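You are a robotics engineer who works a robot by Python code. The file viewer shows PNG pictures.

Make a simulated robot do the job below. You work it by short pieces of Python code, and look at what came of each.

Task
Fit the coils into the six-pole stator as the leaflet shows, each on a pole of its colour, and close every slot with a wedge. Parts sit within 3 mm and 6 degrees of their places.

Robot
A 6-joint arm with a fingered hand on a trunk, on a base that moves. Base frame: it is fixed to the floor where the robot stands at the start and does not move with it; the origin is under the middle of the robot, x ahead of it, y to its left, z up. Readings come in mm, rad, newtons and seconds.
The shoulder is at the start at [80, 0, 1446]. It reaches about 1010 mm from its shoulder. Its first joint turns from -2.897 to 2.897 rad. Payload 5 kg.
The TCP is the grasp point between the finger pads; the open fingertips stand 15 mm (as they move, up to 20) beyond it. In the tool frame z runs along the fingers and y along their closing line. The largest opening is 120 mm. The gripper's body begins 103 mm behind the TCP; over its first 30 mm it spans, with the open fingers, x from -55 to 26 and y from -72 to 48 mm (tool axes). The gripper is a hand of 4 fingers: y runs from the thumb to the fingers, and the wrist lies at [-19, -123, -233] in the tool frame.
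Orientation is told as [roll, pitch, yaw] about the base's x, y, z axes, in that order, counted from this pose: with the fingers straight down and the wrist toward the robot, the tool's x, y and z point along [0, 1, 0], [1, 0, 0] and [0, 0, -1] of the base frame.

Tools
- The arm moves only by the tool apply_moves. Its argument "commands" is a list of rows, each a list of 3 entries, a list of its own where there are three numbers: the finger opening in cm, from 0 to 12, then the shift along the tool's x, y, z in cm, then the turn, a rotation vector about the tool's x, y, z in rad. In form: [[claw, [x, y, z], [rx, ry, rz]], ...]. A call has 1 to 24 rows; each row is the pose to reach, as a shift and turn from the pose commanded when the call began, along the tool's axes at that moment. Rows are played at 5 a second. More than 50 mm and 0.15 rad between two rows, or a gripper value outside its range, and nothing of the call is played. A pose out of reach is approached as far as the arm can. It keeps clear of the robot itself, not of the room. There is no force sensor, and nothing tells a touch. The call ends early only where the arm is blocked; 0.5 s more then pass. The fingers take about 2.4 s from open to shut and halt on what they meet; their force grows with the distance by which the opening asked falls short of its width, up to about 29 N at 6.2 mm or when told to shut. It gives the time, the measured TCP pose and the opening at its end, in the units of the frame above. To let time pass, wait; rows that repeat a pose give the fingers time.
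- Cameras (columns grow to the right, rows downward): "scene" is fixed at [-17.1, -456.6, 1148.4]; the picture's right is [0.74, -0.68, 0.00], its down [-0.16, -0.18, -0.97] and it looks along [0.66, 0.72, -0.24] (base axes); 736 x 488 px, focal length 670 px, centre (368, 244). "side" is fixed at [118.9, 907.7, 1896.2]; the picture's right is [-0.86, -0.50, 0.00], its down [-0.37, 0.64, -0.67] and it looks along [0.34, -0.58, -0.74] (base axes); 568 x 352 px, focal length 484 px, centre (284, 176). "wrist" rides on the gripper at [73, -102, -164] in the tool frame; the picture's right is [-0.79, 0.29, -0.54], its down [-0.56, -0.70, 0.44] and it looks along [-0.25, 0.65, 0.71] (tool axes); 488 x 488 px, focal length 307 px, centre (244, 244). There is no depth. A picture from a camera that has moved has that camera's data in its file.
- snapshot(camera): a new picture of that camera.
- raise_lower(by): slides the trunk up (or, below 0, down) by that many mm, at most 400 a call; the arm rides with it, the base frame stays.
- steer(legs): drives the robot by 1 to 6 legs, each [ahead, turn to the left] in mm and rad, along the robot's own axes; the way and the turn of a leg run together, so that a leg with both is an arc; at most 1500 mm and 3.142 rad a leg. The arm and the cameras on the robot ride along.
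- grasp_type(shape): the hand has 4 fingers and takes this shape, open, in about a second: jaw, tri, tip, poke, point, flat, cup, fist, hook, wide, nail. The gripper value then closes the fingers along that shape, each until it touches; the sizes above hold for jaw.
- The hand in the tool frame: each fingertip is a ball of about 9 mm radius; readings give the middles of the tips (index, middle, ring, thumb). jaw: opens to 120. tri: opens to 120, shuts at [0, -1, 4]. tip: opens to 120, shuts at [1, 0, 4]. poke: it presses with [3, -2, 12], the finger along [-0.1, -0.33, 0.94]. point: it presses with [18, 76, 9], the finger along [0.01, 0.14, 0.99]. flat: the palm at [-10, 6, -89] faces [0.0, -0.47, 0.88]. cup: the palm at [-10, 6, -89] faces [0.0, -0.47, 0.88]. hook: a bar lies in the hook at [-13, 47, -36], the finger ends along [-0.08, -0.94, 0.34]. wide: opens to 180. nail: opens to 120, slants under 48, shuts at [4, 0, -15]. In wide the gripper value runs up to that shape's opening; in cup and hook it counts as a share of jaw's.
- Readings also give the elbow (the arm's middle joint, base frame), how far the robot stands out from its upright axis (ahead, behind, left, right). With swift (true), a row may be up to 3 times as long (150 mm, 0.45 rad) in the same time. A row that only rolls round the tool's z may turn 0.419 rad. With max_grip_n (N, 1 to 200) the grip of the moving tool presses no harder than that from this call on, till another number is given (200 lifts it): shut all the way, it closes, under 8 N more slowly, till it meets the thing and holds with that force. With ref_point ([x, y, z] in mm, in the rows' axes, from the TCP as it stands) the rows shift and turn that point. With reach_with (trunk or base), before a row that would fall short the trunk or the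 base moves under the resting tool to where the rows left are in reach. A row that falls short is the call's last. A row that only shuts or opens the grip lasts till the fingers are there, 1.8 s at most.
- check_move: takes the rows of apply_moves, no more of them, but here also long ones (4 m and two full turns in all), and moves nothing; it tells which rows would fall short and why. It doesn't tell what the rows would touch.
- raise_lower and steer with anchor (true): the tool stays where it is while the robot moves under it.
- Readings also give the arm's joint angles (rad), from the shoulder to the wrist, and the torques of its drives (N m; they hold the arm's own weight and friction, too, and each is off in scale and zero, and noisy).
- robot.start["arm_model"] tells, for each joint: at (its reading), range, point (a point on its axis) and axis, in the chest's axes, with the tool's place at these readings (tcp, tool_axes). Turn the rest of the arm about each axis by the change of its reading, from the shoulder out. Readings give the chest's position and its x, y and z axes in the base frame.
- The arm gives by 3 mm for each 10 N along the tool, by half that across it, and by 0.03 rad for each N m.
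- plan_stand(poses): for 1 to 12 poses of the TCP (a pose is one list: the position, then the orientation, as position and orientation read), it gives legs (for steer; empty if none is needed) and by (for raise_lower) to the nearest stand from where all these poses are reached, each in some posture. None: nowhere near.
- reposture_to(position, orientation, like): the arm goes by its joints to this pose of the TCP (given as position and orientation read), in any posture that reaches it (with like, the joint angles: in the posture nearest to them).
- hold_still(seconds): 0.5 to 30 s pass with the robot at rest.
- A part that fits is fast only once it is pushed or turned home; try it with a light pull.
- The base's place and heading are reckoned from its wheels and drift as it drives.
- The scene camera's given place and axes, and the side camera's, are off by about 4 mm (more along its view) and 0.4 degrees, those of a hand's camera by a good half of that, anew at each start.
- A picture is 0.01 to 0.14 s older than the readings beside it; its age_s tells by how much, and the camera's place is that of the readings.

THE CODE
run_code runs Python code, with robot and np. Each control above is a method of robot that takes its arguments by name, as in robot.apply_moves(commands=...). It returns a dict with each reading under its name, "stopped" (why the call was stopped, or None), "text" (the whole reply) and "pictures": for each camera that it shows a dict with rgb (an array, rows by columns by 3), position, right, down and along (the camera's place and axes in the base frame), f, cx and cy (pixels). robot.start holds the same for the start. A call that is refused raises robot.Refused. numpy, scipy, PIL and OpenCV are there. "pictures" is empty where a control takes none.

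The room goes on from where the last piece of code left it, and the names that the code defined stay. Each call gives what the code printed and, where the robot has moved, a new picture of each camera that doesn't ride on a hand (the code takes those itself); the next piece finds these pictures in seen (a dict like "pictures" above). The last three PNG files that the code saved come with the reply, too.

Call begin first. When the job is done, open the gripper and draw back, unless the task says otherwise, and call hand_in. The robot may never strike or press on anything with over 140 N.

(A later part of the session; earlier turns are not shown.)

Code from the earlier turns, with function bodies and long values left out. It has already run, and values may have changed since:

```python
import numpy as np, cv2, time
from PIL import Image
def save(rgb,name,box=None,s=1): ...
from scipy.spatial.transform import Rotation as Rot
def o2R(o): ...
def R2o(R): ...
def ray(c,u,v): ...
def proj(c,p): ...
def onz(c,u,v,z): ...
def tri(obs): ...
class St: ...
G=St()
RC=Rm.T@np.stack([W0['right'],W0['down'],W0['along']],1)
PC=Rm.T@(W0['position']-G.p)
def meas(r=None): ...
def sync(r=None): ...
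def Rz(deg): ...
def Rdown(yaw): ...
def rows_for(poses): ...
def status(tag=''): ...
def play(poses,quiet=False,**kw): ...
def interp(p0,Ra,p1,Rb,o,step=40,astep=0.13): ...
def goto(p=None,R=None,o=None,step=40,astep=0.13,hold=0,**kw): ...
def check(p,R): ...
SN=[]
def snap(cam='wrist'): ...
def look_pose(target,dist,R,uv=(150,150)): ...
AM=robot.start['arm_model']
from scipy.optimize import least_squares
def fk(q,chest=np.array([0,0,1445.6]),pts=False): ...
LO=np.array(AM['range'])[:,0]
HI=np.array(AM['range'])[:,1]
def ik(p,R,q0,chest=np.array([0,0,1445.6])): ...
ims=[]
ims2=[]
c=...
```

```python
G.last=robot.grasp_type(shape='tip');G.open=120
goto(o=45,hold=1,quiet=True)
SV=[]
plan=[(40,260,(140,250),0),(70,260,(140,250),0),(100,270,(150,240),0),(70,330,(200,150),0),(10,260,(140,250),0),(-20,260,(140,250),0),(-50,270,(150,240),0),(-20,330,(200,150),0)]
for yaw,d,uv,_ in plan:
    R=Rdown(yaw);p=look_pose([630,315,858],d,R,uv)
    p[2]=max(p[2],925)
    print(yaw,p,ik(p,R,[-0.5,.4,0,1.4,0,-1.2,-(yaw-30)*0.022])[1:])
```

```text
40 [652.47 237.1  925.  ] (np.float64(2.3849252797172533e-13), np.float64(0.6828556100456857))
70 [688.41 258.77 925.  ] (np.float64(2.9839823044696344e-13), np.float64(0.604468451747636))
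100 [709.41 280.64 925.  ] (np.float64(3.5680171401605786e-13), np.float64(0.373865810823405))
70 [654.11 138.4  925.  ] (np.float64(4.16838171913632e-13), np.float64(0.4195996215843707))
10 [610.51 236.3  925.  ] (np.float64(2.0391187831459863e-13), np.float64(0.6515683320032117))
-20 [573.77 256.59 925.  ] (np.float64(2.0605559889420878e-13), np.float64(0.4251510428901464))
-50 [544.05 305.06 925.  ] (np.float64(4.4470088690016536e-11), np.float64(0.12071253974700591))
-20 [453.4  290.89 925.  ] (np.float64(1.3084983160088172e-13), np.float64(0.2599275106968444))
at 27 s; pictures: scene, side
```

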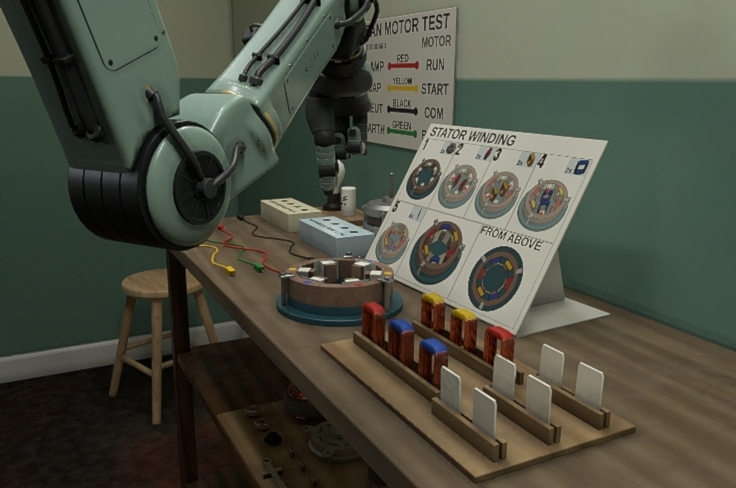

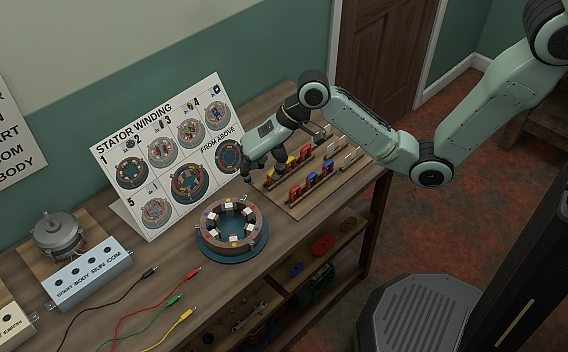

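```python
for yaw,d,uv,_ in plan[:-1]:
    R=Rdown(yaw);p=look_pose([630,315,858],d,R,uv)
    p[2]=max(p[2],925)
    if not goto(p,R,hold=2): break
    SV.append(snap())
def mosaic(ims,n=2):
    ims=list(ims)
    while len(ims)%n: ims.append(np.zeros_like(ims[0]))
    return np.vstack([np.hstack(ims[i:i+n]) for i in range(0,len(ims),n)])
save(mosaic([c['rgb'] for c in SV[:4]]),'a.png',s=1.3)
save(mosaic([c['rgb'] for c in SV[4:]]),'b.png',s=1.3)
```

```text
t 28.5 pos [651.5 236.4 926.8] ori [-0.11 -0.23 40.34] open 43.7 dp [-0.97 -0.7   1.8 ] dR [ 0.06 -0.25  0.34] stopped None
 t 30.1 pos [688.3 258.9 927.8] ori [ 0.06 -0.06 70.13] open 43.7 dp [-0.11  0.13  2.8 ] dR [0.07 0.03 0.13] stopped None
 t 31.7 pos [710.  280.1 926.5] ori [ 0.11  0.23 99.87] open 43.7 dp [ 0.59 -0.54  1.5 ] dR [-0.25  0.07 -0.13] stopped None
 t 33.6 pos [653.6 139.3 924. ] ori [ 0.11  0.06 70.07] open 43.7 dp [-0.51  0.9  -1.  ] dR [-0.01  0.13  0.07] stopped None
 t 36.0 pos [610.3 236.4 926.7] ori [ 0.23 -0.23  9.8 ] open 43.7 dp [-0.21  0.1   1.7 ] dR [ 0.27 -0.19 -0.2 ] stopped None
 t 37.5 pos [574.5 256.2 926.6] ori [  0.23  -0.11 -19.82] open 43.7 dp [ 0.73 -0.39  1.6 ] dR [ 0.18 -0.19  0.18] stopped None
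 t 39.0 pos [543.4 304.4 926.3] ori [ -0.23  -0.06 -49.85] open 43.7 dp [-0.65 -0.66  1.3 ] dR [-0.19  0.14  0.15] stopped None
at 39 s; pictures: scene, side, a.png, b.png
```

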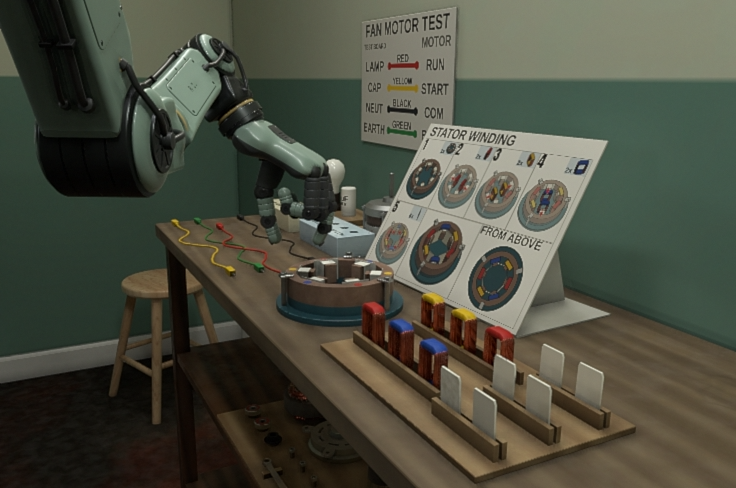

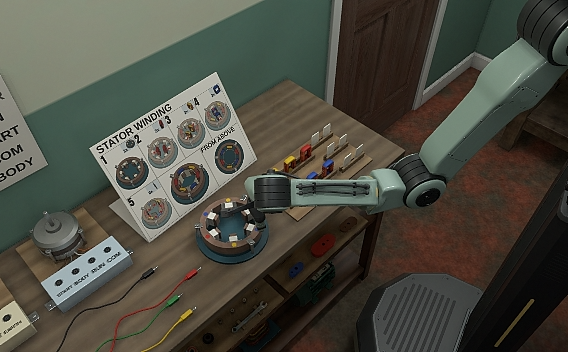

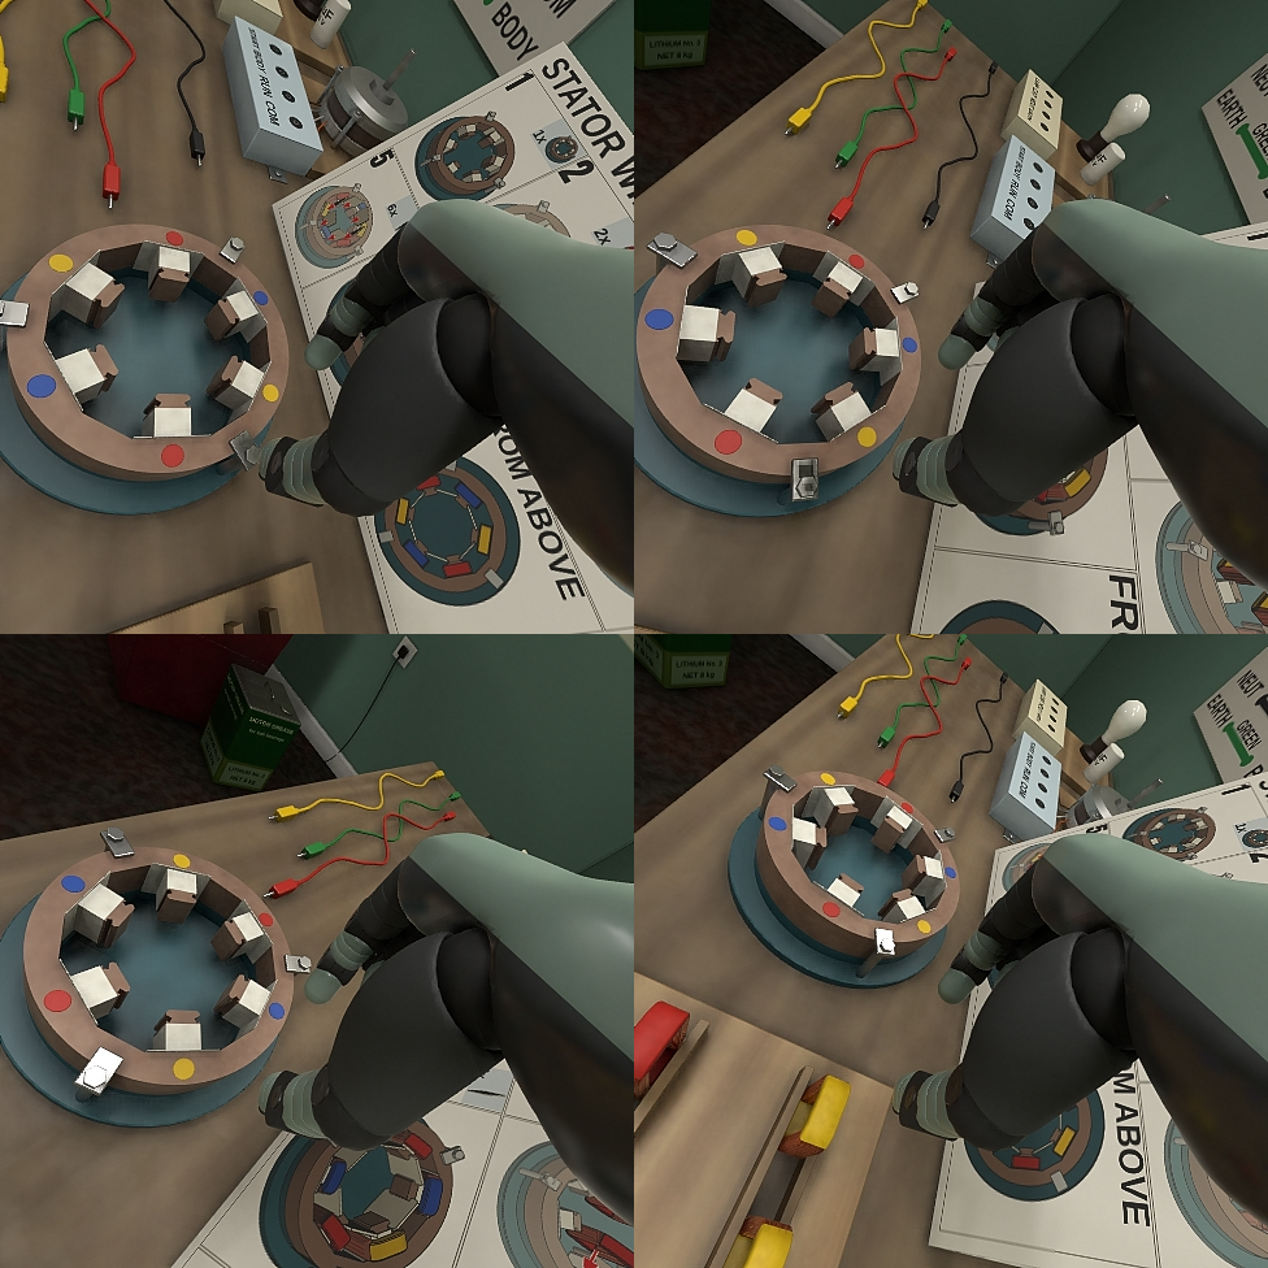

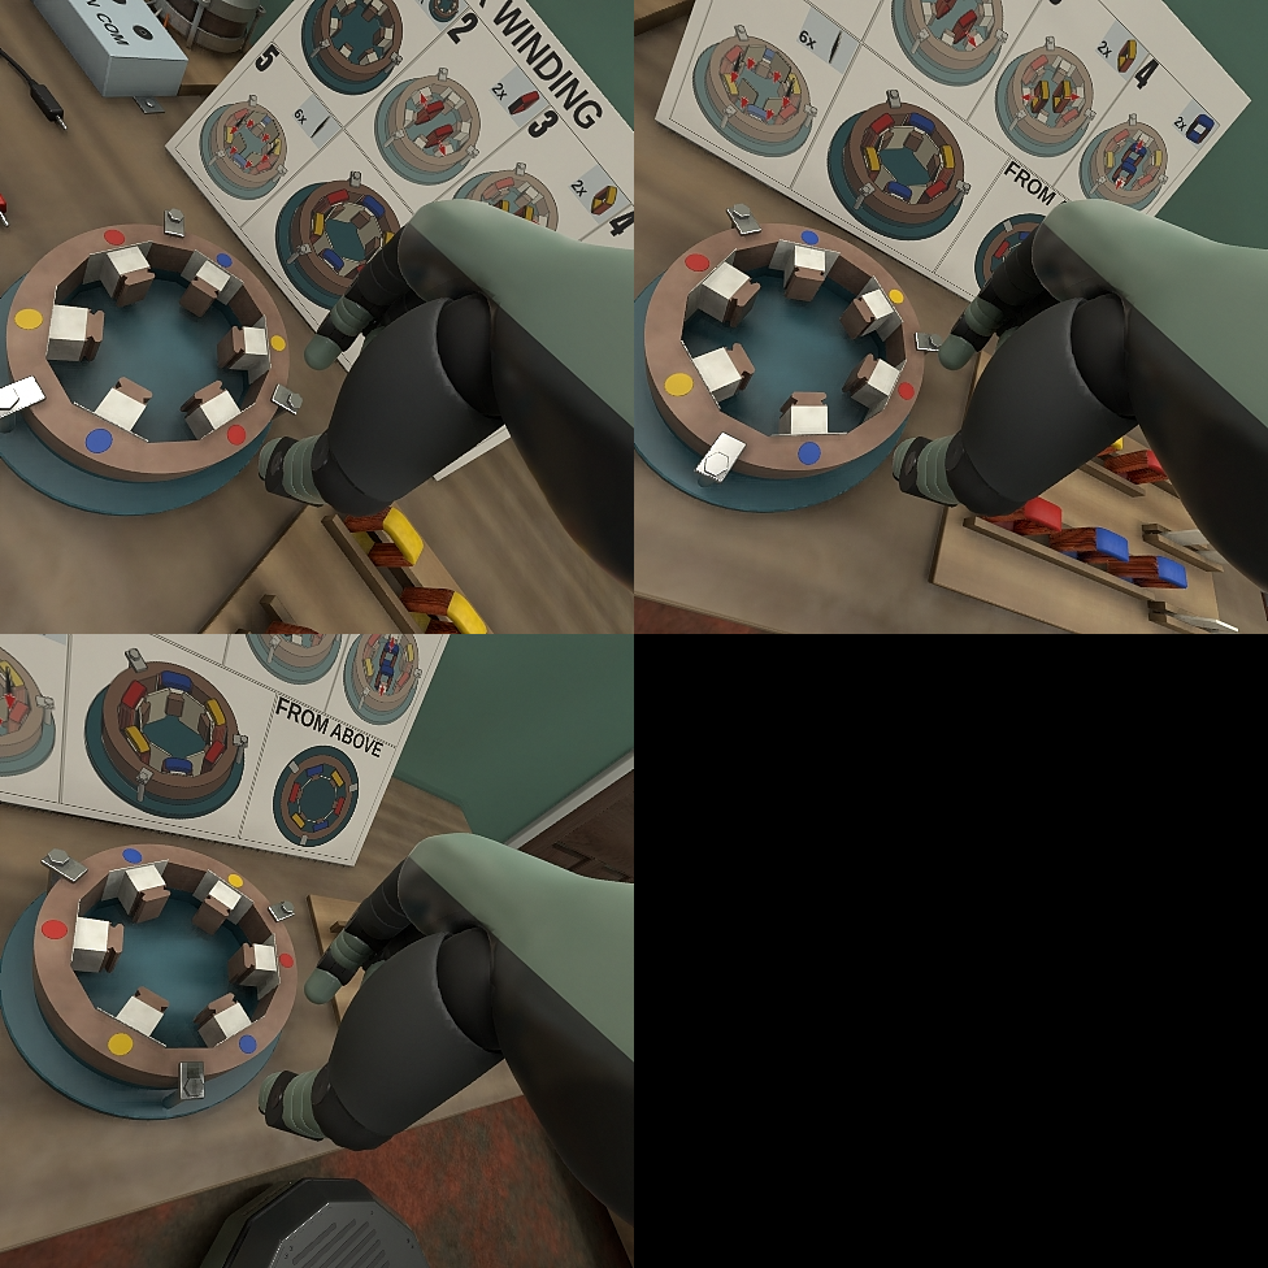

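```python
from scipy import ndimage as ndi
COL=['b','r','y','b','r','y']
def cscore(rgb,col):
    a=rgb.astype(float);Rr,Gg,Bb=a[...,0],a[...,1],a[...,2];s=a.sum(-1)+20
    if col=='b': return (Bb-Rr)/s
    if col=='r': return (Rr-Gg)/s
    return (Gg-Bb)/s
TH={'b':0.12,'r':0.2,'y':0.16}
def find_dot(c,uv,col,rad=16):
    u,v=uv
    if not(8<u<c['rgb'].shape[1]-8 and 8<v<c['rgb'].shape[0]-8): return None
    sc=cscore(c['rgb'],col);m=sc>TH[col]
    if col=='b': m&=(c['rgb'][...,2].astype(int)-c['rgb'][...,1]>25)
    lab,n=ndi.label(m);best=None
    for i,sl in enumerate(ndi.find_objects(lab)):
        mm=lab[sl]==i+1;A=mm.sum()
        if A<25 or A>700: continue
        cy,cx=ndi.center_of_mass(mm);cy+=sl[0].start;cx+=sl[1].start
        d=np.hypot(cx+.5-u,cy+.5-v)
        if d<rad and(best is None or d<best[0]): best=(d,i+1)
    if best is None: return None
    mm=lab==best[1];dil=ndi.binary_dilation(mm,iterations=2);ringm=ndi.binary_dilation(mm,iterations=3)&~dil
    fg=np.median(sc[ndi.binary_erosion(mm)]) if ndi.binary_erosion(mm).any() else sc[mm].max();bg=np.median(sc[ringm])
    w=np.clip(((sc-bg)/(fg-bg)-0.2)/0.6,0,1)*dil
    cy,cx=ndi.center_of_mass(w);return np.array([cx+.5,cy+.5]),w.sum()
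def dots(st): 
    a=np.radians(st[3]+60*np.arange(6));return np.stack([st[0]+st[4]*np.cos(a),st[1]+st[4]*np.sin(a),st[2]+0*a],1)
st=np.array([630,315,858,10,76.])
OB=[]
for c in SV+SN[:6:2]:
    for k,pp in enumerate(dots(st)):
        f=find_dot(c,proj(c,pp),COL[k])
        if f is not None: OB.append((c,k,f[0]))
print(len(OB))
def corr(c,m):
    Rc=np.stack([c['right'],c['down'],c['along']],1)
    U,_,Vt=np.linalg.svd(Rc);Rc=U@Vt
    R2=Rc@Rot.from_rotvec(np.radians(m[3:6])).as_matrix()
    d=dict(c);d.update(position=c['position']+Rc@m[:3],right=R2[:,0],down=R2[:,1],along=R2[:,2]);return d
def res(x):
    D=dots(x[:5]);return np.r_[np.concatenate([proj(corr(c,x[5:]),D[k])-uv for c,k,uv in OB]),x[5:8]/3*0.5,x[8:11]/0.3*0.5]
s=least_squares(res,np.r_[st,np.zeros(6)],loss='soft_l1');print(s.x);rr=res(s.x)[:-6].reshape(-1,2);print(rr.std(0))
print(np.sqrt(np.diag(np.linalg.inv(s.jac.T@s.jac)))*rr.std())
for c in SV+SN[:6:2]: print(c['id'],np.array([rr[i] for i,o in enumerate(OB) if o[0] is c]).T.round(1).tolist())
```

```text
54
[630.18 311.75 860.44  10.16  74.91   4.72  -1.24  -1.11  -0.36   0.18   0.19]
[0.61 0.75]
[0.15 0.16 4.55 0.14 0.18 2.53 2.1  3.24 0.12 0.13 0.12]
10 [[-0.5, -0.6, -0.7, -0.7, -0.6, -0.5], [-1.3, -1.5, -1.7, -1.8, -1.6, -1.4]]
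11 [[0.2, 0.1, -0.3, -0.7, -0.6, 0.1], [1.2, 0.8, 0.9, 1.4, 1.9, 1.6]]
12 [[0.6, 0.6, 0.8, 1.2, 1.4, 0.9], [-0.2, -0.1, -0.0, -0.2, -0.5, -0.6]]
13 [[-0.3, -0.4, -0.2, -0.3, -0.3, -0.3], [-0.1, -0.0, -0.2, -0.3, -0.4, -0.3]]
14 [[0.1, 0.2, 0.2, 0.1, 0.0, 0.0], [0.2, 0.1, 0.1, 0.1, 0.2, 0.2]]
15 [[0.9, 1.5, 1.7, 1.1, 0.7, 0.7], [0.7, 0.7, 0.5, 0.3, 0.5, 0.5]]
16 [[-0.7, -0.7, -0.7, -0.7, -0.7, -0.8], [-0.2, -0.2, -0.2, -0.3, -0.2, -0.2]]
0 [[0.1, -0.0, 0.0], [-0.7, -0.7, -0.6]]
2 [[0.1, 0.2, 0.0, 0.0, -0.0], [0.2, 0.3, 0.3, 0.3, 0.4]]
4 [[0.1, 0.1, 0.0, -0.1], [0.2, 0.3, 0.3, 0.4]]
at 39 s; pictures: none, as the robot has not moved
```

```python
def Rtilt(yaw,ax,ay): return Rdown(yaw)@Rot.from_rotvec(np.radians([ax,ay,0])).as_matrix()
plan=[(-20,18,0),(10,0,20),(10,-20,0),(40,-20,-10),(40,0,-22),(70,20,0),(70,-15,18),(40,15,18),(40,-25,-22)]
TP=[]
for yaw,ax,ay in plan:
    R=Rtilt(yaw,ax,ay);d=270
    while True:
        p=look_pose([630,312,860],d,R,(140,230))
        if p[2]>=925: break
        d+=5
    q,e,m=ik(p,R,[-0.5,.4,0,1.4,0,-1.2,-(yaw-30)*0.022])
    PT=fk(q,pts=True)[2]
    print(yaw,ax,ay,d,p,round(e,1),round(m,2),'elbow',PT[3],'wrist',PT[5],'cam',p+R@PC)
    TP.append((p,R,e,m))
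```

```text
-20 18 0 270 [574.03 243.55 930.5 ] 0.0 0.23 elbow [ 240.42   86.57 1079.74] wrist [ 525.15  240.68 1190.07] cam [ 557.2   327.19 1119.56]
10 0 20 325 [571.21 183.92 928.14] 0.0 0.66 elbow [ 144.27   10.78 1042.  ] wrist [ 467.13   66.12 1140.43] cam [ 470.04  177.9  1109.11]
10 -20 0 320 [539.72 209.33 927.07] 0.0 0.54 elbow [  60.35  -11.56 1037.37] wrist [ 350.83  156.31 1103.94] cam [ 377.97  254.77 1048.7 ]
40 -20 -10 295 [607.91 199.9  925.64] 0.0 0.7 elbow [ 120.49    9.4  1038.88] wrist [ 447.42   87.15 1102.57] cam [ 431.49  178.44 1032.57]
40 0 -22 270 [627.82 237.53 945.07] 0.0 0.72 elbow [ 200.97   62.38 1060.14] wrist [ 489.11  211.55 1168.37] cam [ 467.3   272.21 1071.77]
70 20 0 270 [699.29 258.36 931.48] 0.0 0.51 elbow [ 382.39  105.26 1191.55] wrist [ 705.3   218.02 1192.46] cam [ 617.93  247.75 1121.97]
70 -15 18 355 [698.83 156.3  926.81] 0.0 0.5 elbow [ 383.36  -18.87 1172.21] wrist [ 717.77  -39.29 1103.34] cam [ 628.82   30.14 1075.81]
40 15 18 300 [664.29 199.08 927.1 ] 0.0 0.43 elbow [ 342.05   38.26 1134.21] wrist [ 678.96   87.83 1166.23] cam [ 615.12  176.72 1127.35]
40 -25 -22 285 [599.02 211.36 925.54] 0.0 0.68 elbow [  84.22    1.36 1036.77] wrist [ 402.48  120.14 1076.63] cam [404.23 204.11 996.43]
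at 39 s; pictures: none, as the robot has not moved
```

```python
for i in (0,1,3,4,5,6,7):
    p,R,e,m=TP[i]
    if not goto(p,R,hold=2): break
    SV.append(snap())
def collect(cs,st):
    OB=[]
    for c in cs:
        for k,pp in enumerate(dots(st)):
            f=find_dot(c,proj(c,pp),COL[k])
            if f is not None: OB.append((c,k,f[0]))
    return OB
ALL=SV+SN[:6:2]
OB=collect(ALL,s.x[:5])
s=least_squares(res,s.x,loss='soft_l1');print(s.x);rr=res(s.x)[:-6].reshape(-1,2);print(rr.std(0))
print(np.sqrt(np.diag(np.linalg.inv(s.jac.T@s.jac)))*rr.std())
for c in ALL: print(c['id'],np.array([rr[i] for i,o in enumerate(OB) if o[0] is c]).T.round(1).tolist())
save(mosaic([c['rgb'] for c in SV[7:]],3),'a.png')
```

```text
t 40.5 pos [574.  243.7 929.9] ori [  0.11  18.05 -19.71] open 43.7 dp [-0.03  0.15 -0.6 ] dR [0.12 0.01 0.25] stopped None
 t 42.3 pos [572.1 183.9 929.8] ori [20.17 -0.06 10.03] open 43.7 dp [ 0.89 -0.02  1.66] dR [ 0.18 -0.03  0.03] stopped None
 t 44.1 pos [608.  199.1 925.8] ori [-10.6 -20.   41.6] open 43.7 dp [ 0.09 -0.8   0.16] dR [-0.05 -0.19 -0.3 ] stopped None
 t 45.6 pos [628.5 236.8 944.8] ori [-21.77  -0.11  40.22] open 43.6 dp [ 0.68 -0.73 -0.27] dR [0.25 0.06 0.22] stopped None
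 t 47.8 pos [698.3 257.2 930.5] ori [ 0.23 19.88 69.96] open 43.6 dp [-0.99 -1.16 -0.98] dR [ 0.18  0.16 -0.12] stopped None
 t 49.6 pos [699.1 155.6 925.7] ori [ 18.51 -14.84  67.67] open 43.6 dp [ 0.27 -0.7  -1.11] dR [0.12 0.05 0.09] stopped None
 t 51.3 pos [665.1 198.8 928.7] ori [18.28 14.78 42.23] open 43.6 dp [ 0.81 -0.28  1.6 ] dR [-0.12 -0.06 -0.14] stopped None
[630.3  311.98 855.03  10.27  75.11   3.59   0.84   2.38  -0.36  -0.13   0.19]
[0.94 0.73]
[0.16 0.17 0.44 0.15 0.21 0.84 0.66 0.76 0.12 0.13 0.13]
10 [[-0.5, -0.6, -0.7, -0.8, -0.8, -0.6], [-1.3, -1.3, -1.3, -1.6, -1.6, -1.4]]
11 [[0.3, 0.2, -0.2, -0.5, -0.5, 0.1], [1.2, 0.9, 1.2, 1.7, 2.0, 1.6]]
12 [[0.8, 0.8, 1.0, 1.5, 1.6, 1.0], [-0.1, 0.0, 0.3, 0.4, -0.1, -0.3]]
13 [[0.1, -0.1, -0.0, -0.1, -0.2, -0.1], [0.1, 0.2, 0.3, 0.4, 0.2, 0.1]]
14 [[-0.1, -0.0, 0.0, -0.3, -0.3, -0.1], [0.2, 0.4, 0.4, 0.2, 0.2, 0.2]]
15 [[0.7, 1.1, 1.2, 0.6, 0.5, 0.6], [0.9, 1.0, 0.8, 0.5, 0.6, 0.6]]
16 [[-1.1, -1.3, -1.3, -1.2, -0.9, -1.0], [0.2, 0.3, 0.2, 0.0, -0.0, -0.0]]
17 [[1.6, 2.4, 2.8, 1.8, 1.3, 1.2], [-0.6, -0.7, -1.4, -1.7, -1.2, -0.9]]
18 [[-0.0, -0.2, -0.2, -0.4, -0.3, -0.1], [-0.3, -0.1, 0.0, 0.1, 0.1, -0.2]]
19 [[-0.2, -0.3, -0.5, -0.6, -0.4, -0.0], [-0.5, -0.3, -0.4, -0.5, -0.5, -0.5]]
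20 [[0.3, 0.2, 0.3, 0.3, 0.1, 0.2], [0.4, 0.6, 0.9, 0.6, 0.4, 0.4]]
21 [[0.4, 0.6, 0.8, 1.1, 0.7, 0.3], [-0.7, -0.7, -0.6, -1.0, -1.3, -0.9]]
22 [[-0.6, -0.8, -0.8, -1.2, -1.3, -1.0], [-0.2, -0.1, 0.1, 0.1, 0.1, -0.0]]
23 [[-1.6, -1.7, -2.1, -2.5, -2.5, -1.9], [-0.1, -0.2, -0.0, 0.1, 0.3, 0.2]]
0 [[0.7, 0.4, 0.5], [-0.8, -1.1, -0.9]]
2 [[0.4, 0.4, 0.2, 0.2, 0.4], [0.2, 0.4, 0.4, 0.4, 0.4]]
4 [[0.4, 0.4, 0.2, 0.2], [0.2, 0.4, 0.4, 0.4]]
at 51 s; pictures: scene, side, a.png
```

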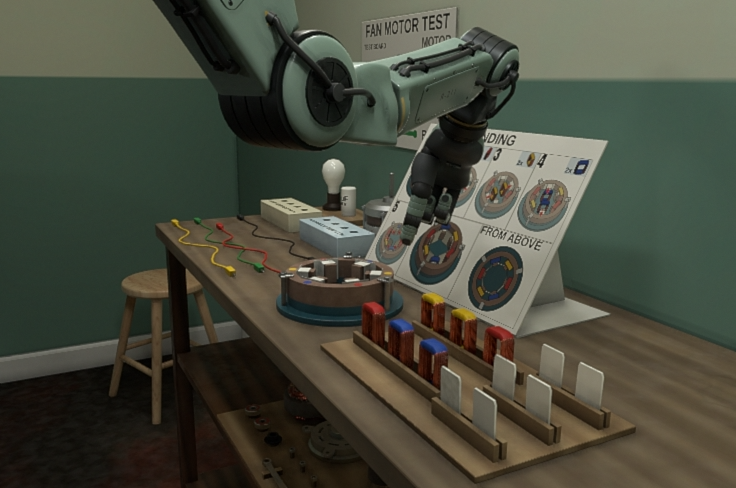

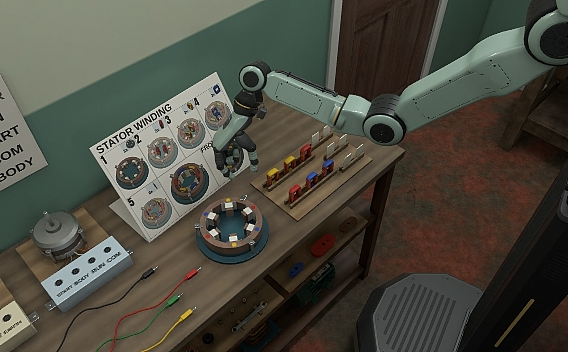

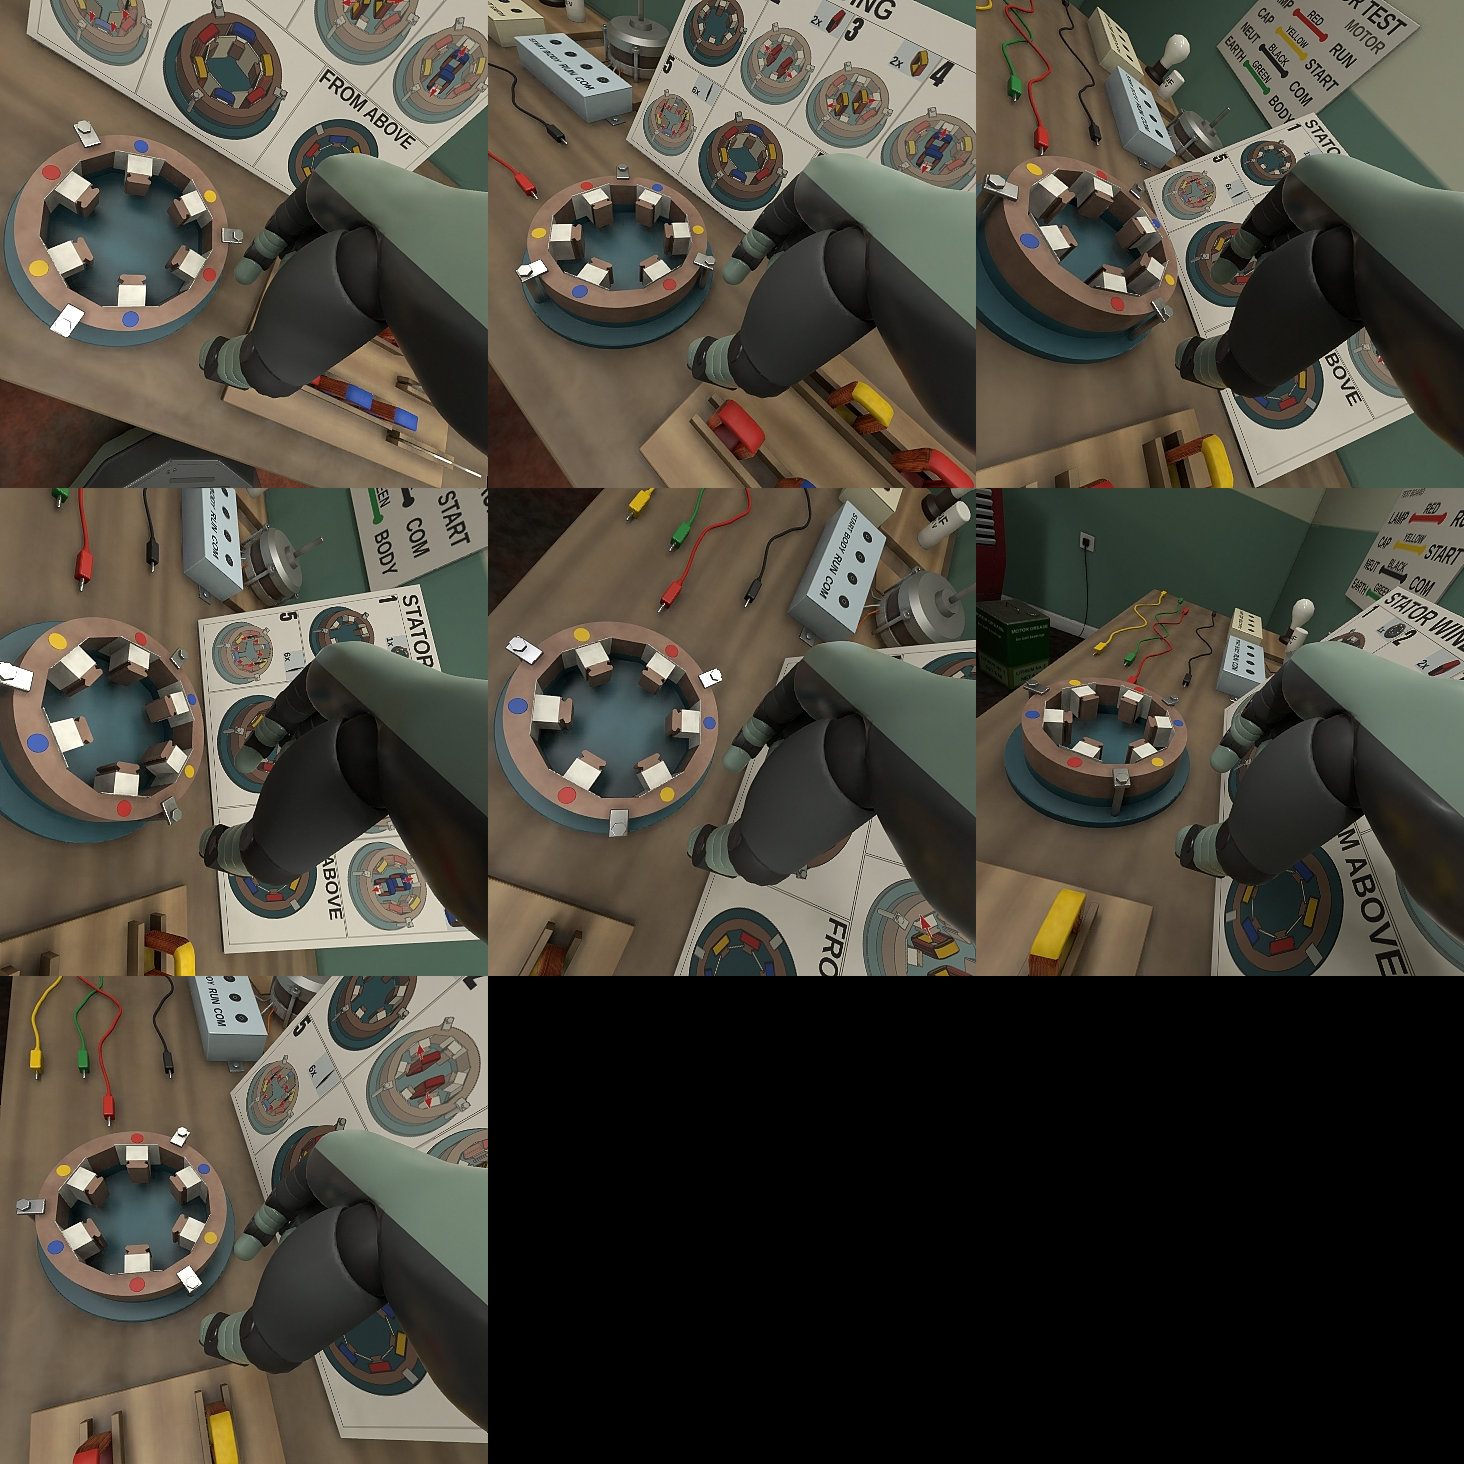

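```python
ST=s.x[:5].copy();MC=s.x[5:].copy()
for c in SV[:14:2]:
    p,R=c['tcp'];Rc=np.stack([c['right'],c['down'],c['along']],1)
    print(R.T@(c['position']-p),np.degrees(Rot.from_matrix((R.T@Rc)@RC.T).as_rotvec()))
def refine(c,st=None,ks=range(6),sp=0.6,sa=0.2):
    st=ST if st is None else st
    c1=corr(c,MC);D=dots(st);ob=[]
    for k in ks:
        f=find_dot(c,proj(c1,D[k]),COL[k],rad=6)
        if f is not None: ob.append((k,f[0]))
    if len(ob)<2: return c1,0
    def f(m): 
        cc=corr(c1,m);return np.r_[np.concatenate([(proj(cc,D[k])-uv)/0.15 for k,uv in ob]),m[:3]/sp,m[3:]/sa]
    q=least_squares(f,np.zeros(6),loss='soft_l1')
    return corr(c1,q.x),len(ob)
CV=[refine(c)[0] for c in SV]
def sample(c,Pts):
    uv=proj(c,Pts)-0.5
    return cv2.remap(np.ascontiguousarray(c['rgb']),uv[...,0].astype(np.float32),uv[...,1].astype(np.float32),cv2.INTER_CUBIC).astype(float)
def pframe(k,off=0):
    a=np.radians(ST[3]+60*k+off);return np.array([ST[0],ST[1],0]),np.array([np.cos(a),np.sin(a),0]),np.array([-np.sin(a),np.cos(a),0])
Z=np.array([0,0,1.])
def grid_img(im,xs,ys,step=5,lab=10):
    im=np.ascontiguousarray(np.clip(im,0,255).astype(np.uint8));ov=im.copy()
    for arr,ax in((xs,0),(ys,1)):
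        lo,hi=min(arr[0],arr[-1]),max(arr[0],arr[-1])
        for g in np.arange(np.ceil(lo/step)*step,hi,step):
            i=int(round((g-arr[0])/(arr[1]-arr[0])))
            cv2.line(ov,(i,0) if ax==0 else (0,i),(i,im.shape[0]) if ax==0 else (im.shape[1],i),(0,255,255) if g%lab==0 else (0,140,255),1)
            if g%lab==0: cv2.putText(im,str(int(g)),(i+2,12) if ax==0 else (2,i-2),0,0.45,(255,255,0),1);cv2.putText(ov,str(int(g)),(i+2,12) if ax==0 else (2,i-2),0,0.45,(255,255,0),1)
    return cv2.addWeighted(im,0.7,ov,0.3,0)
ts=np.arange(-40,40,0.08);rs=np.arange(90,20,-0.08)
T,Rr=np.meshgrid(ts,rs);acc=0;n=0
for c in CV:
    for k in range(6):
        o,er,et=pframe(k);Pts=o+Rr[...,None]*er-T[...,None]*et+Z*ST[2]
        ctr=o+45*er+Z*ST[2];d=np.linalg.norm(c['position']-ctr)
        if d<275 and proj(c,ctr)[0]<190: acc=acc+sample(c,Pts);n+=1
print(n)
save(grid_img(acc/n*1.2,ts,rs),'a.png')
```

```text
[  72.04 -101.09 -164.35] [ 0.08 -0.01  0.01]
[  74.73 -101.6  -163.95] [-0.17 -0.13 -0.05]
[  72.81 -100.44 -163.71] [-0.   -0.11 -0.01]
[  73.65 -100.95 -165.3 ] [-0.04 -0.12  0.08]
[  72.92 -100.88 -163.8 ] [-0.05 -0.09  0.  ]
[  74.09 -101.12 -166.03] [ 0.03 -0.08 -0.1 ]
[  73.35  -98.94 -164.66] [-0.08 -0.06  0.02]
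28
at 51 s; pictures: a.png
```

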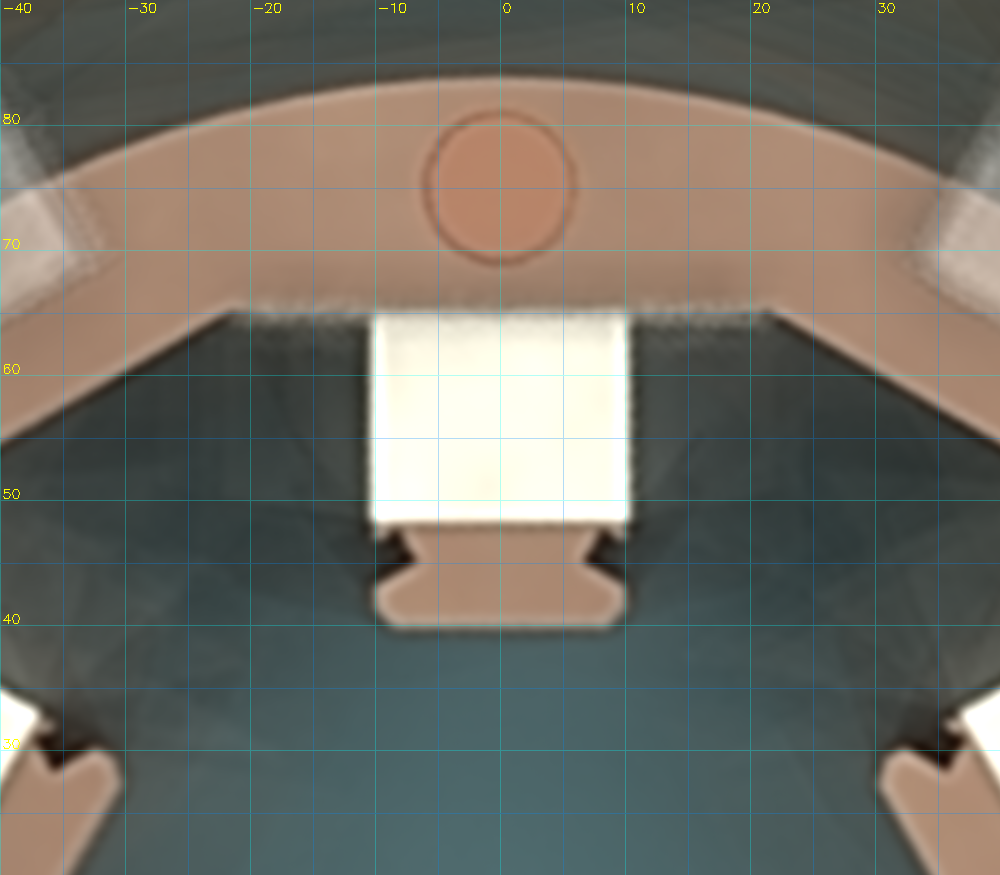

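```python
def face_avg(rr,ts,zs,minang=0.45,off=0):
    T,Zz=np.meshgrid(ts,zs);acc=0;n=0
    for c in CV:
        for k in range(6):
            o,er,et=pframe(k,off);Pts=o+rr*er-T[...,None]*et+Z*Zz[...,None]
            ctr=o+rr*er+Z*835;d=c['position']-ctr;dn=np.linalg.norm(d)
            if -d@er/dn>minang and dn<340 and proj(c,ctr)[0]<215: acc=acc+sample(c,Pts);n+=1
    print(n);return acc/n
ts=np.arange(-30,30,0.12);zs=np.arange(870,795,-0.12)
save(np.hstack([grid_img(face_avg(40,ts,zs)*2,ts,zs),grid_img(face_avg(65,ts,zs)*2,ts,zs)]),'a.png')
c=CV[12];save(c['rgb'],'b.png',(30,170,230,350),6)
c=CV[8];save(c['rgb'],'c.png',(20,160,240,360),5)
```

```text
13
11
at 51 s; pictures: a.png, b.png, c.png
```

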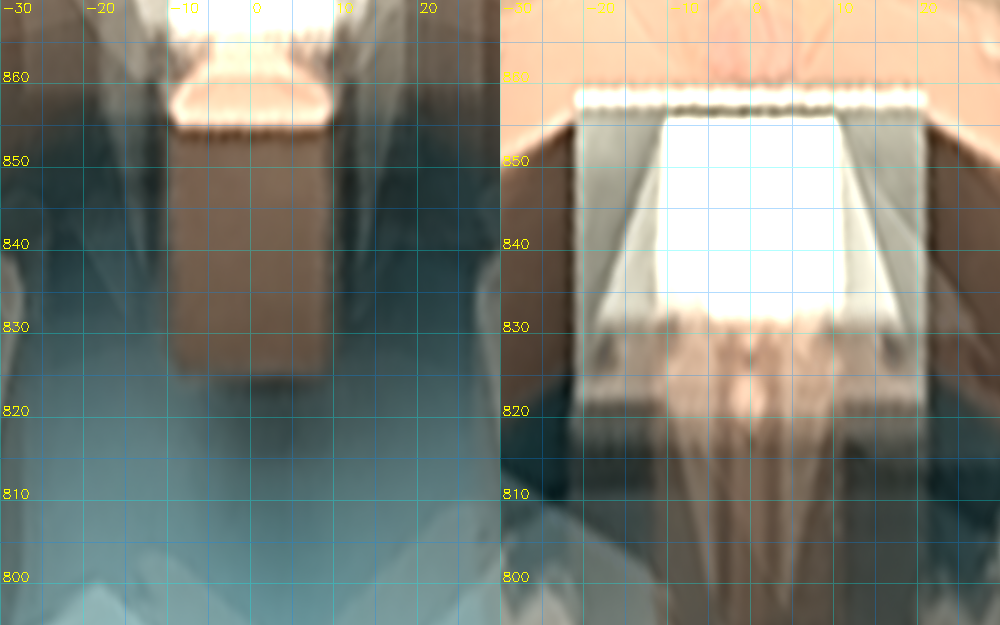

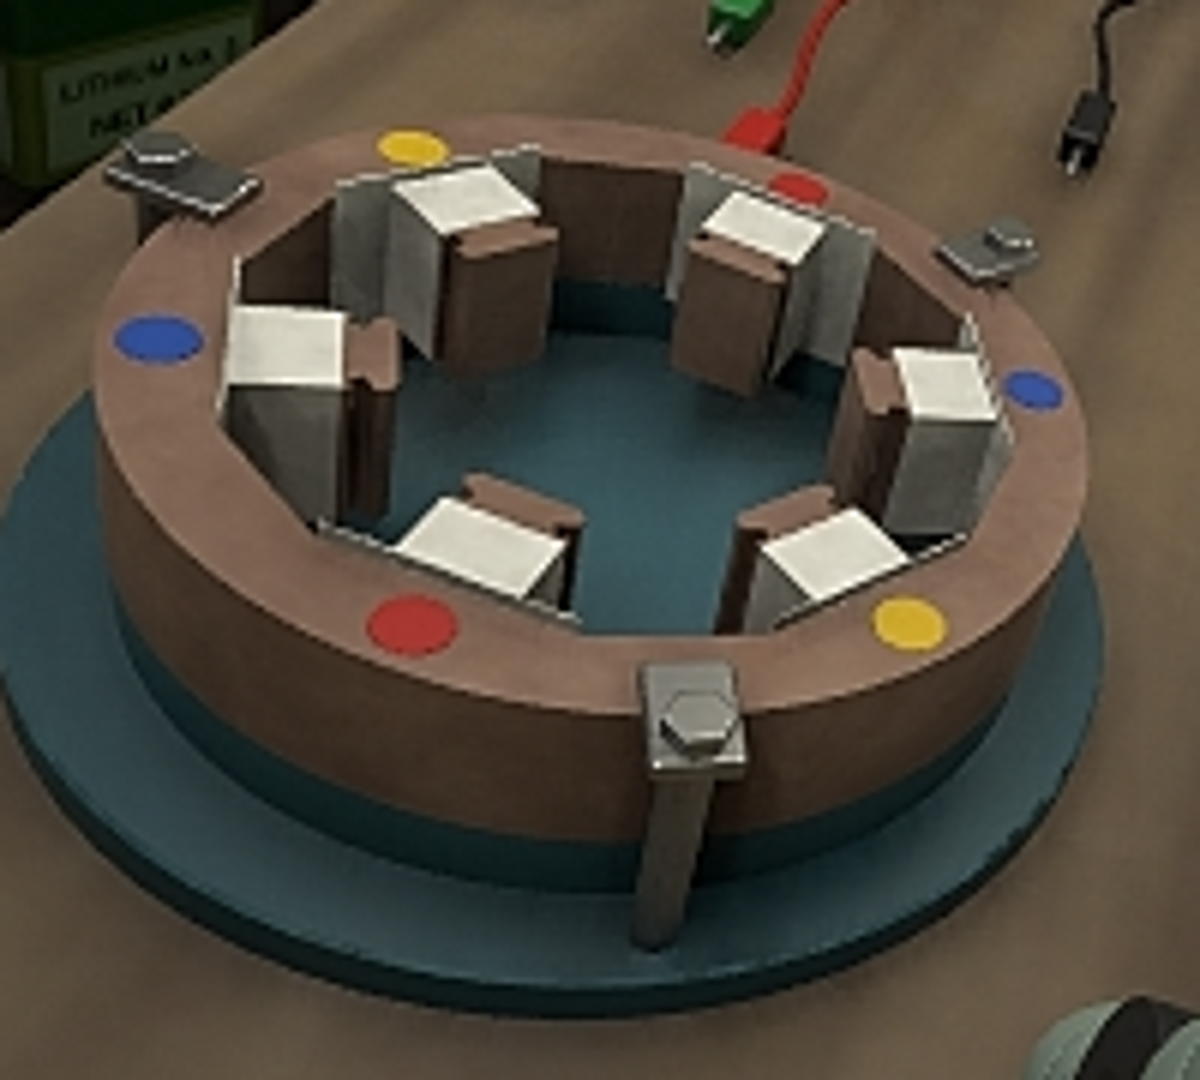

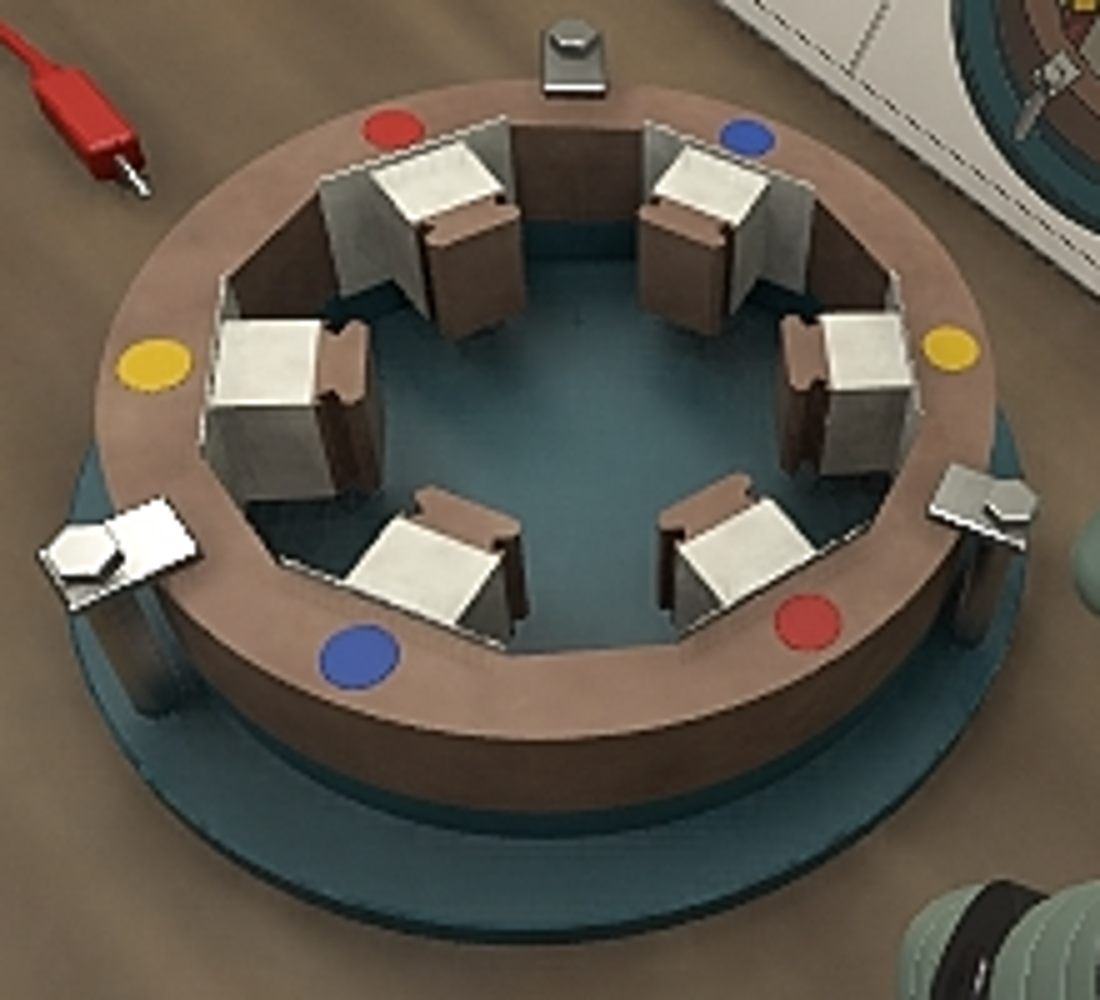

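```python
ts=np.arange(-20,20,0.12);zs=np.arange(870,795,-0.12)
save(grid_img(face_avg(67.3,ts,zs,off=30,minang=0.5)*3,ts,zs),'a.png')
RV=[]
goto([640,150,960],Rdown(20),quiet=True)
for yaw,tg,uv in [(-14,(575,90),(150,200)),(-14,(560,10),(150,200)),(-14,(545,-100),(150,200)),(30,(545,-100),(140,250)),(76,(545,-100),(140,250)),(76,(565,20),(140,250)),(76,(575,100),(140,250)),(30,(570,60),(140,250))]:
    R=Rdown(yaw);d=250
    while True:
        p=look_pose([*tg,850],d,R,uv)
        if p[2]>=925: break
        d+=5
    q,e,m=ik(p,R,[0,.4,0,1.4,0,-1.2,-(yaw-0)*0.022]);PT=fk(q,pts=True)[2]
    print(yaw,p,q,round(e,1),round(m,2),PT[3])
```

```text
11
-14 [457.22  22.64 927.48] [-0.13 -0.26  0.    2.29 -0.23 -1.43  0.34] 0.0 0.27 [  15.17   -8.86 1041.99]
-14 [442.22 -57.36 927.48] [ 0.19 -0.29  0.    2.32 -0.03 -1.39  0.05] 0.0 0.25 [   2.35   14.84 1044.45]
-14 [ 427.22 -167.36  927.48] [ 0.61 -0.21  0.    2.26  0.22 -1.44 -0.33] 0.0 0.31 [  41.1    26.96 1039.5 ]
30 [ 542.55 -187.14  928.47] [ 0.63  0.22  0.    1.78  0.59 -1.68 -0.99] 0.0 0.33 [ 182.16  -74.36 1056.73]
76 [ 605.98 -162.3   928.47] [ 0.51  0.56  0.    1.24  0.66 -1.91 -1.64] 0.0 0.1 [ 298.1  -121.42 1121.74]
76 [625.98 -42.3  928.47] [ 0.3   0.48  0.    1.37  0.67 -1.83 -1.44] 0.0 0.18 [ 293.22  -66.45 1103.13]
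76 [635.98  37.7  928.47] [ 0.16  0.46  0.    1.41  0.66 -1.76 -1.32] 0.0 0.25 [ 293.06  -33.91 1098.33]
30 [567.55 -27.14 928.47] [ 0.26  0.11  0.    1.92  0.44 -1.54 -0.69] 0.0 0.46 [ 160.14  -21.84 1045.28]
at 53 s; pictures: scene, side, a.png
```

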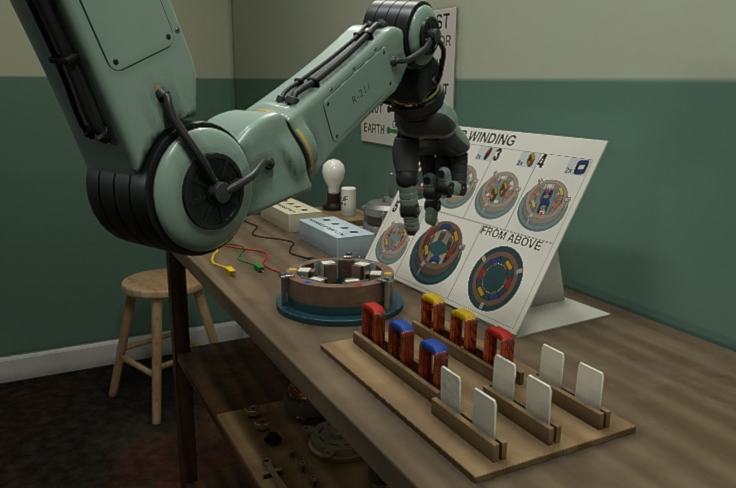

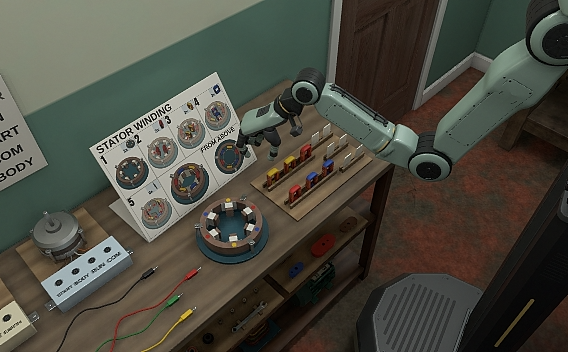

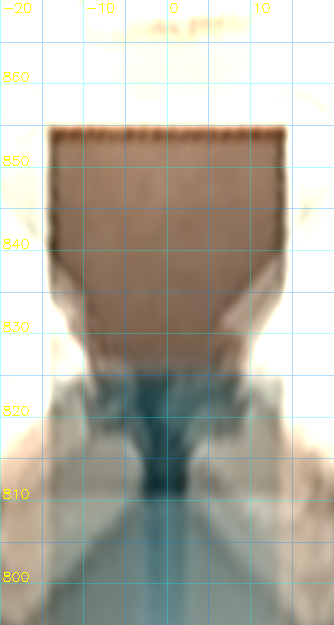

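```python
for yaw,p in [(-14,(530,60,935)),(-14,(520,-30,935)),(-14,(510,-150,935)),(30,(545,-187,930)),(60,(590,-175,930)),(70,(620,-50,930)),(76,(636,38,930)),(30,(568,-27,930))]:
    if not goto(p,Rdown(yaw),hold=2): break
    RV.append(snap())
save(mosaic([c['rgb'] for c in RV[:4]]),'a.png',s=1.3)
save(mosaic([c['rgb'] for c in RV[4:]]),'b.png',s=1.3)
```

```text
t 54.4 pos [530.4  59.4 934.7] ori [  0.23  -0.17 -13.98] open 43.6 dp [ 0.4 -0.6 -0.3] dR [ 0.18 -0.22  0.02] stopped None
 t 55.7 pos [519.9 -30.9 935.5] ori [  0.23  -0.17 -13.87] open 43.6 dp [-0.1 -0.9  0.5] dR [ 0.18 -0.22  0.13] stopped None
 t 57.4 pos [ 512.6 -151.1  934.5] ori [  0.23  -0.17 -13.87] open 43.6 dp [ 2.6 -1.1 -0.5] dR [ 0.18 -0.22  0.13] stopped None
 t 59.2 pos [ 545.6 -188.1  930.3] ori [-0.11 -0.11 30.08] open 43.6 dp [ 0.6 -1.1  0.3] dR [-0.04 -0.16  0.08] stopped None
 t 60.8 pos [ 590.1 -174.9  930.7] ori [ 0.    0.11 60.05] open 43.6 dp [0.1 0.1 0.7] dR [-0.1   0.06  0.05] stopped None
 t 62.3 pos [619.6 -51.  930.7] ori [ 0.    0.11 69.9 ] open 43.6 dp [-0.4 -1.   0.7] dR [-0.11  0.04 -0.1 ] stopped None
 t 63.5 pos [635.3  37.9 929.6] ori [-0.06 -0.06 75.86] open 43.6 dp [-0.7 -0.1 -0.4] dR [ 0.04 -0.07 -0.14] stopped None
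 t 65.5 pos [567.8 -27.7 929. ] ori [ 0.4  -0.29 29.97] open 43.6 dp [-0.2 -0.7 -1. ] dR [ 0.49 -0.05 -0.03] stopped None
at 66 s; pictures: scene, side, a.png, b.png
```

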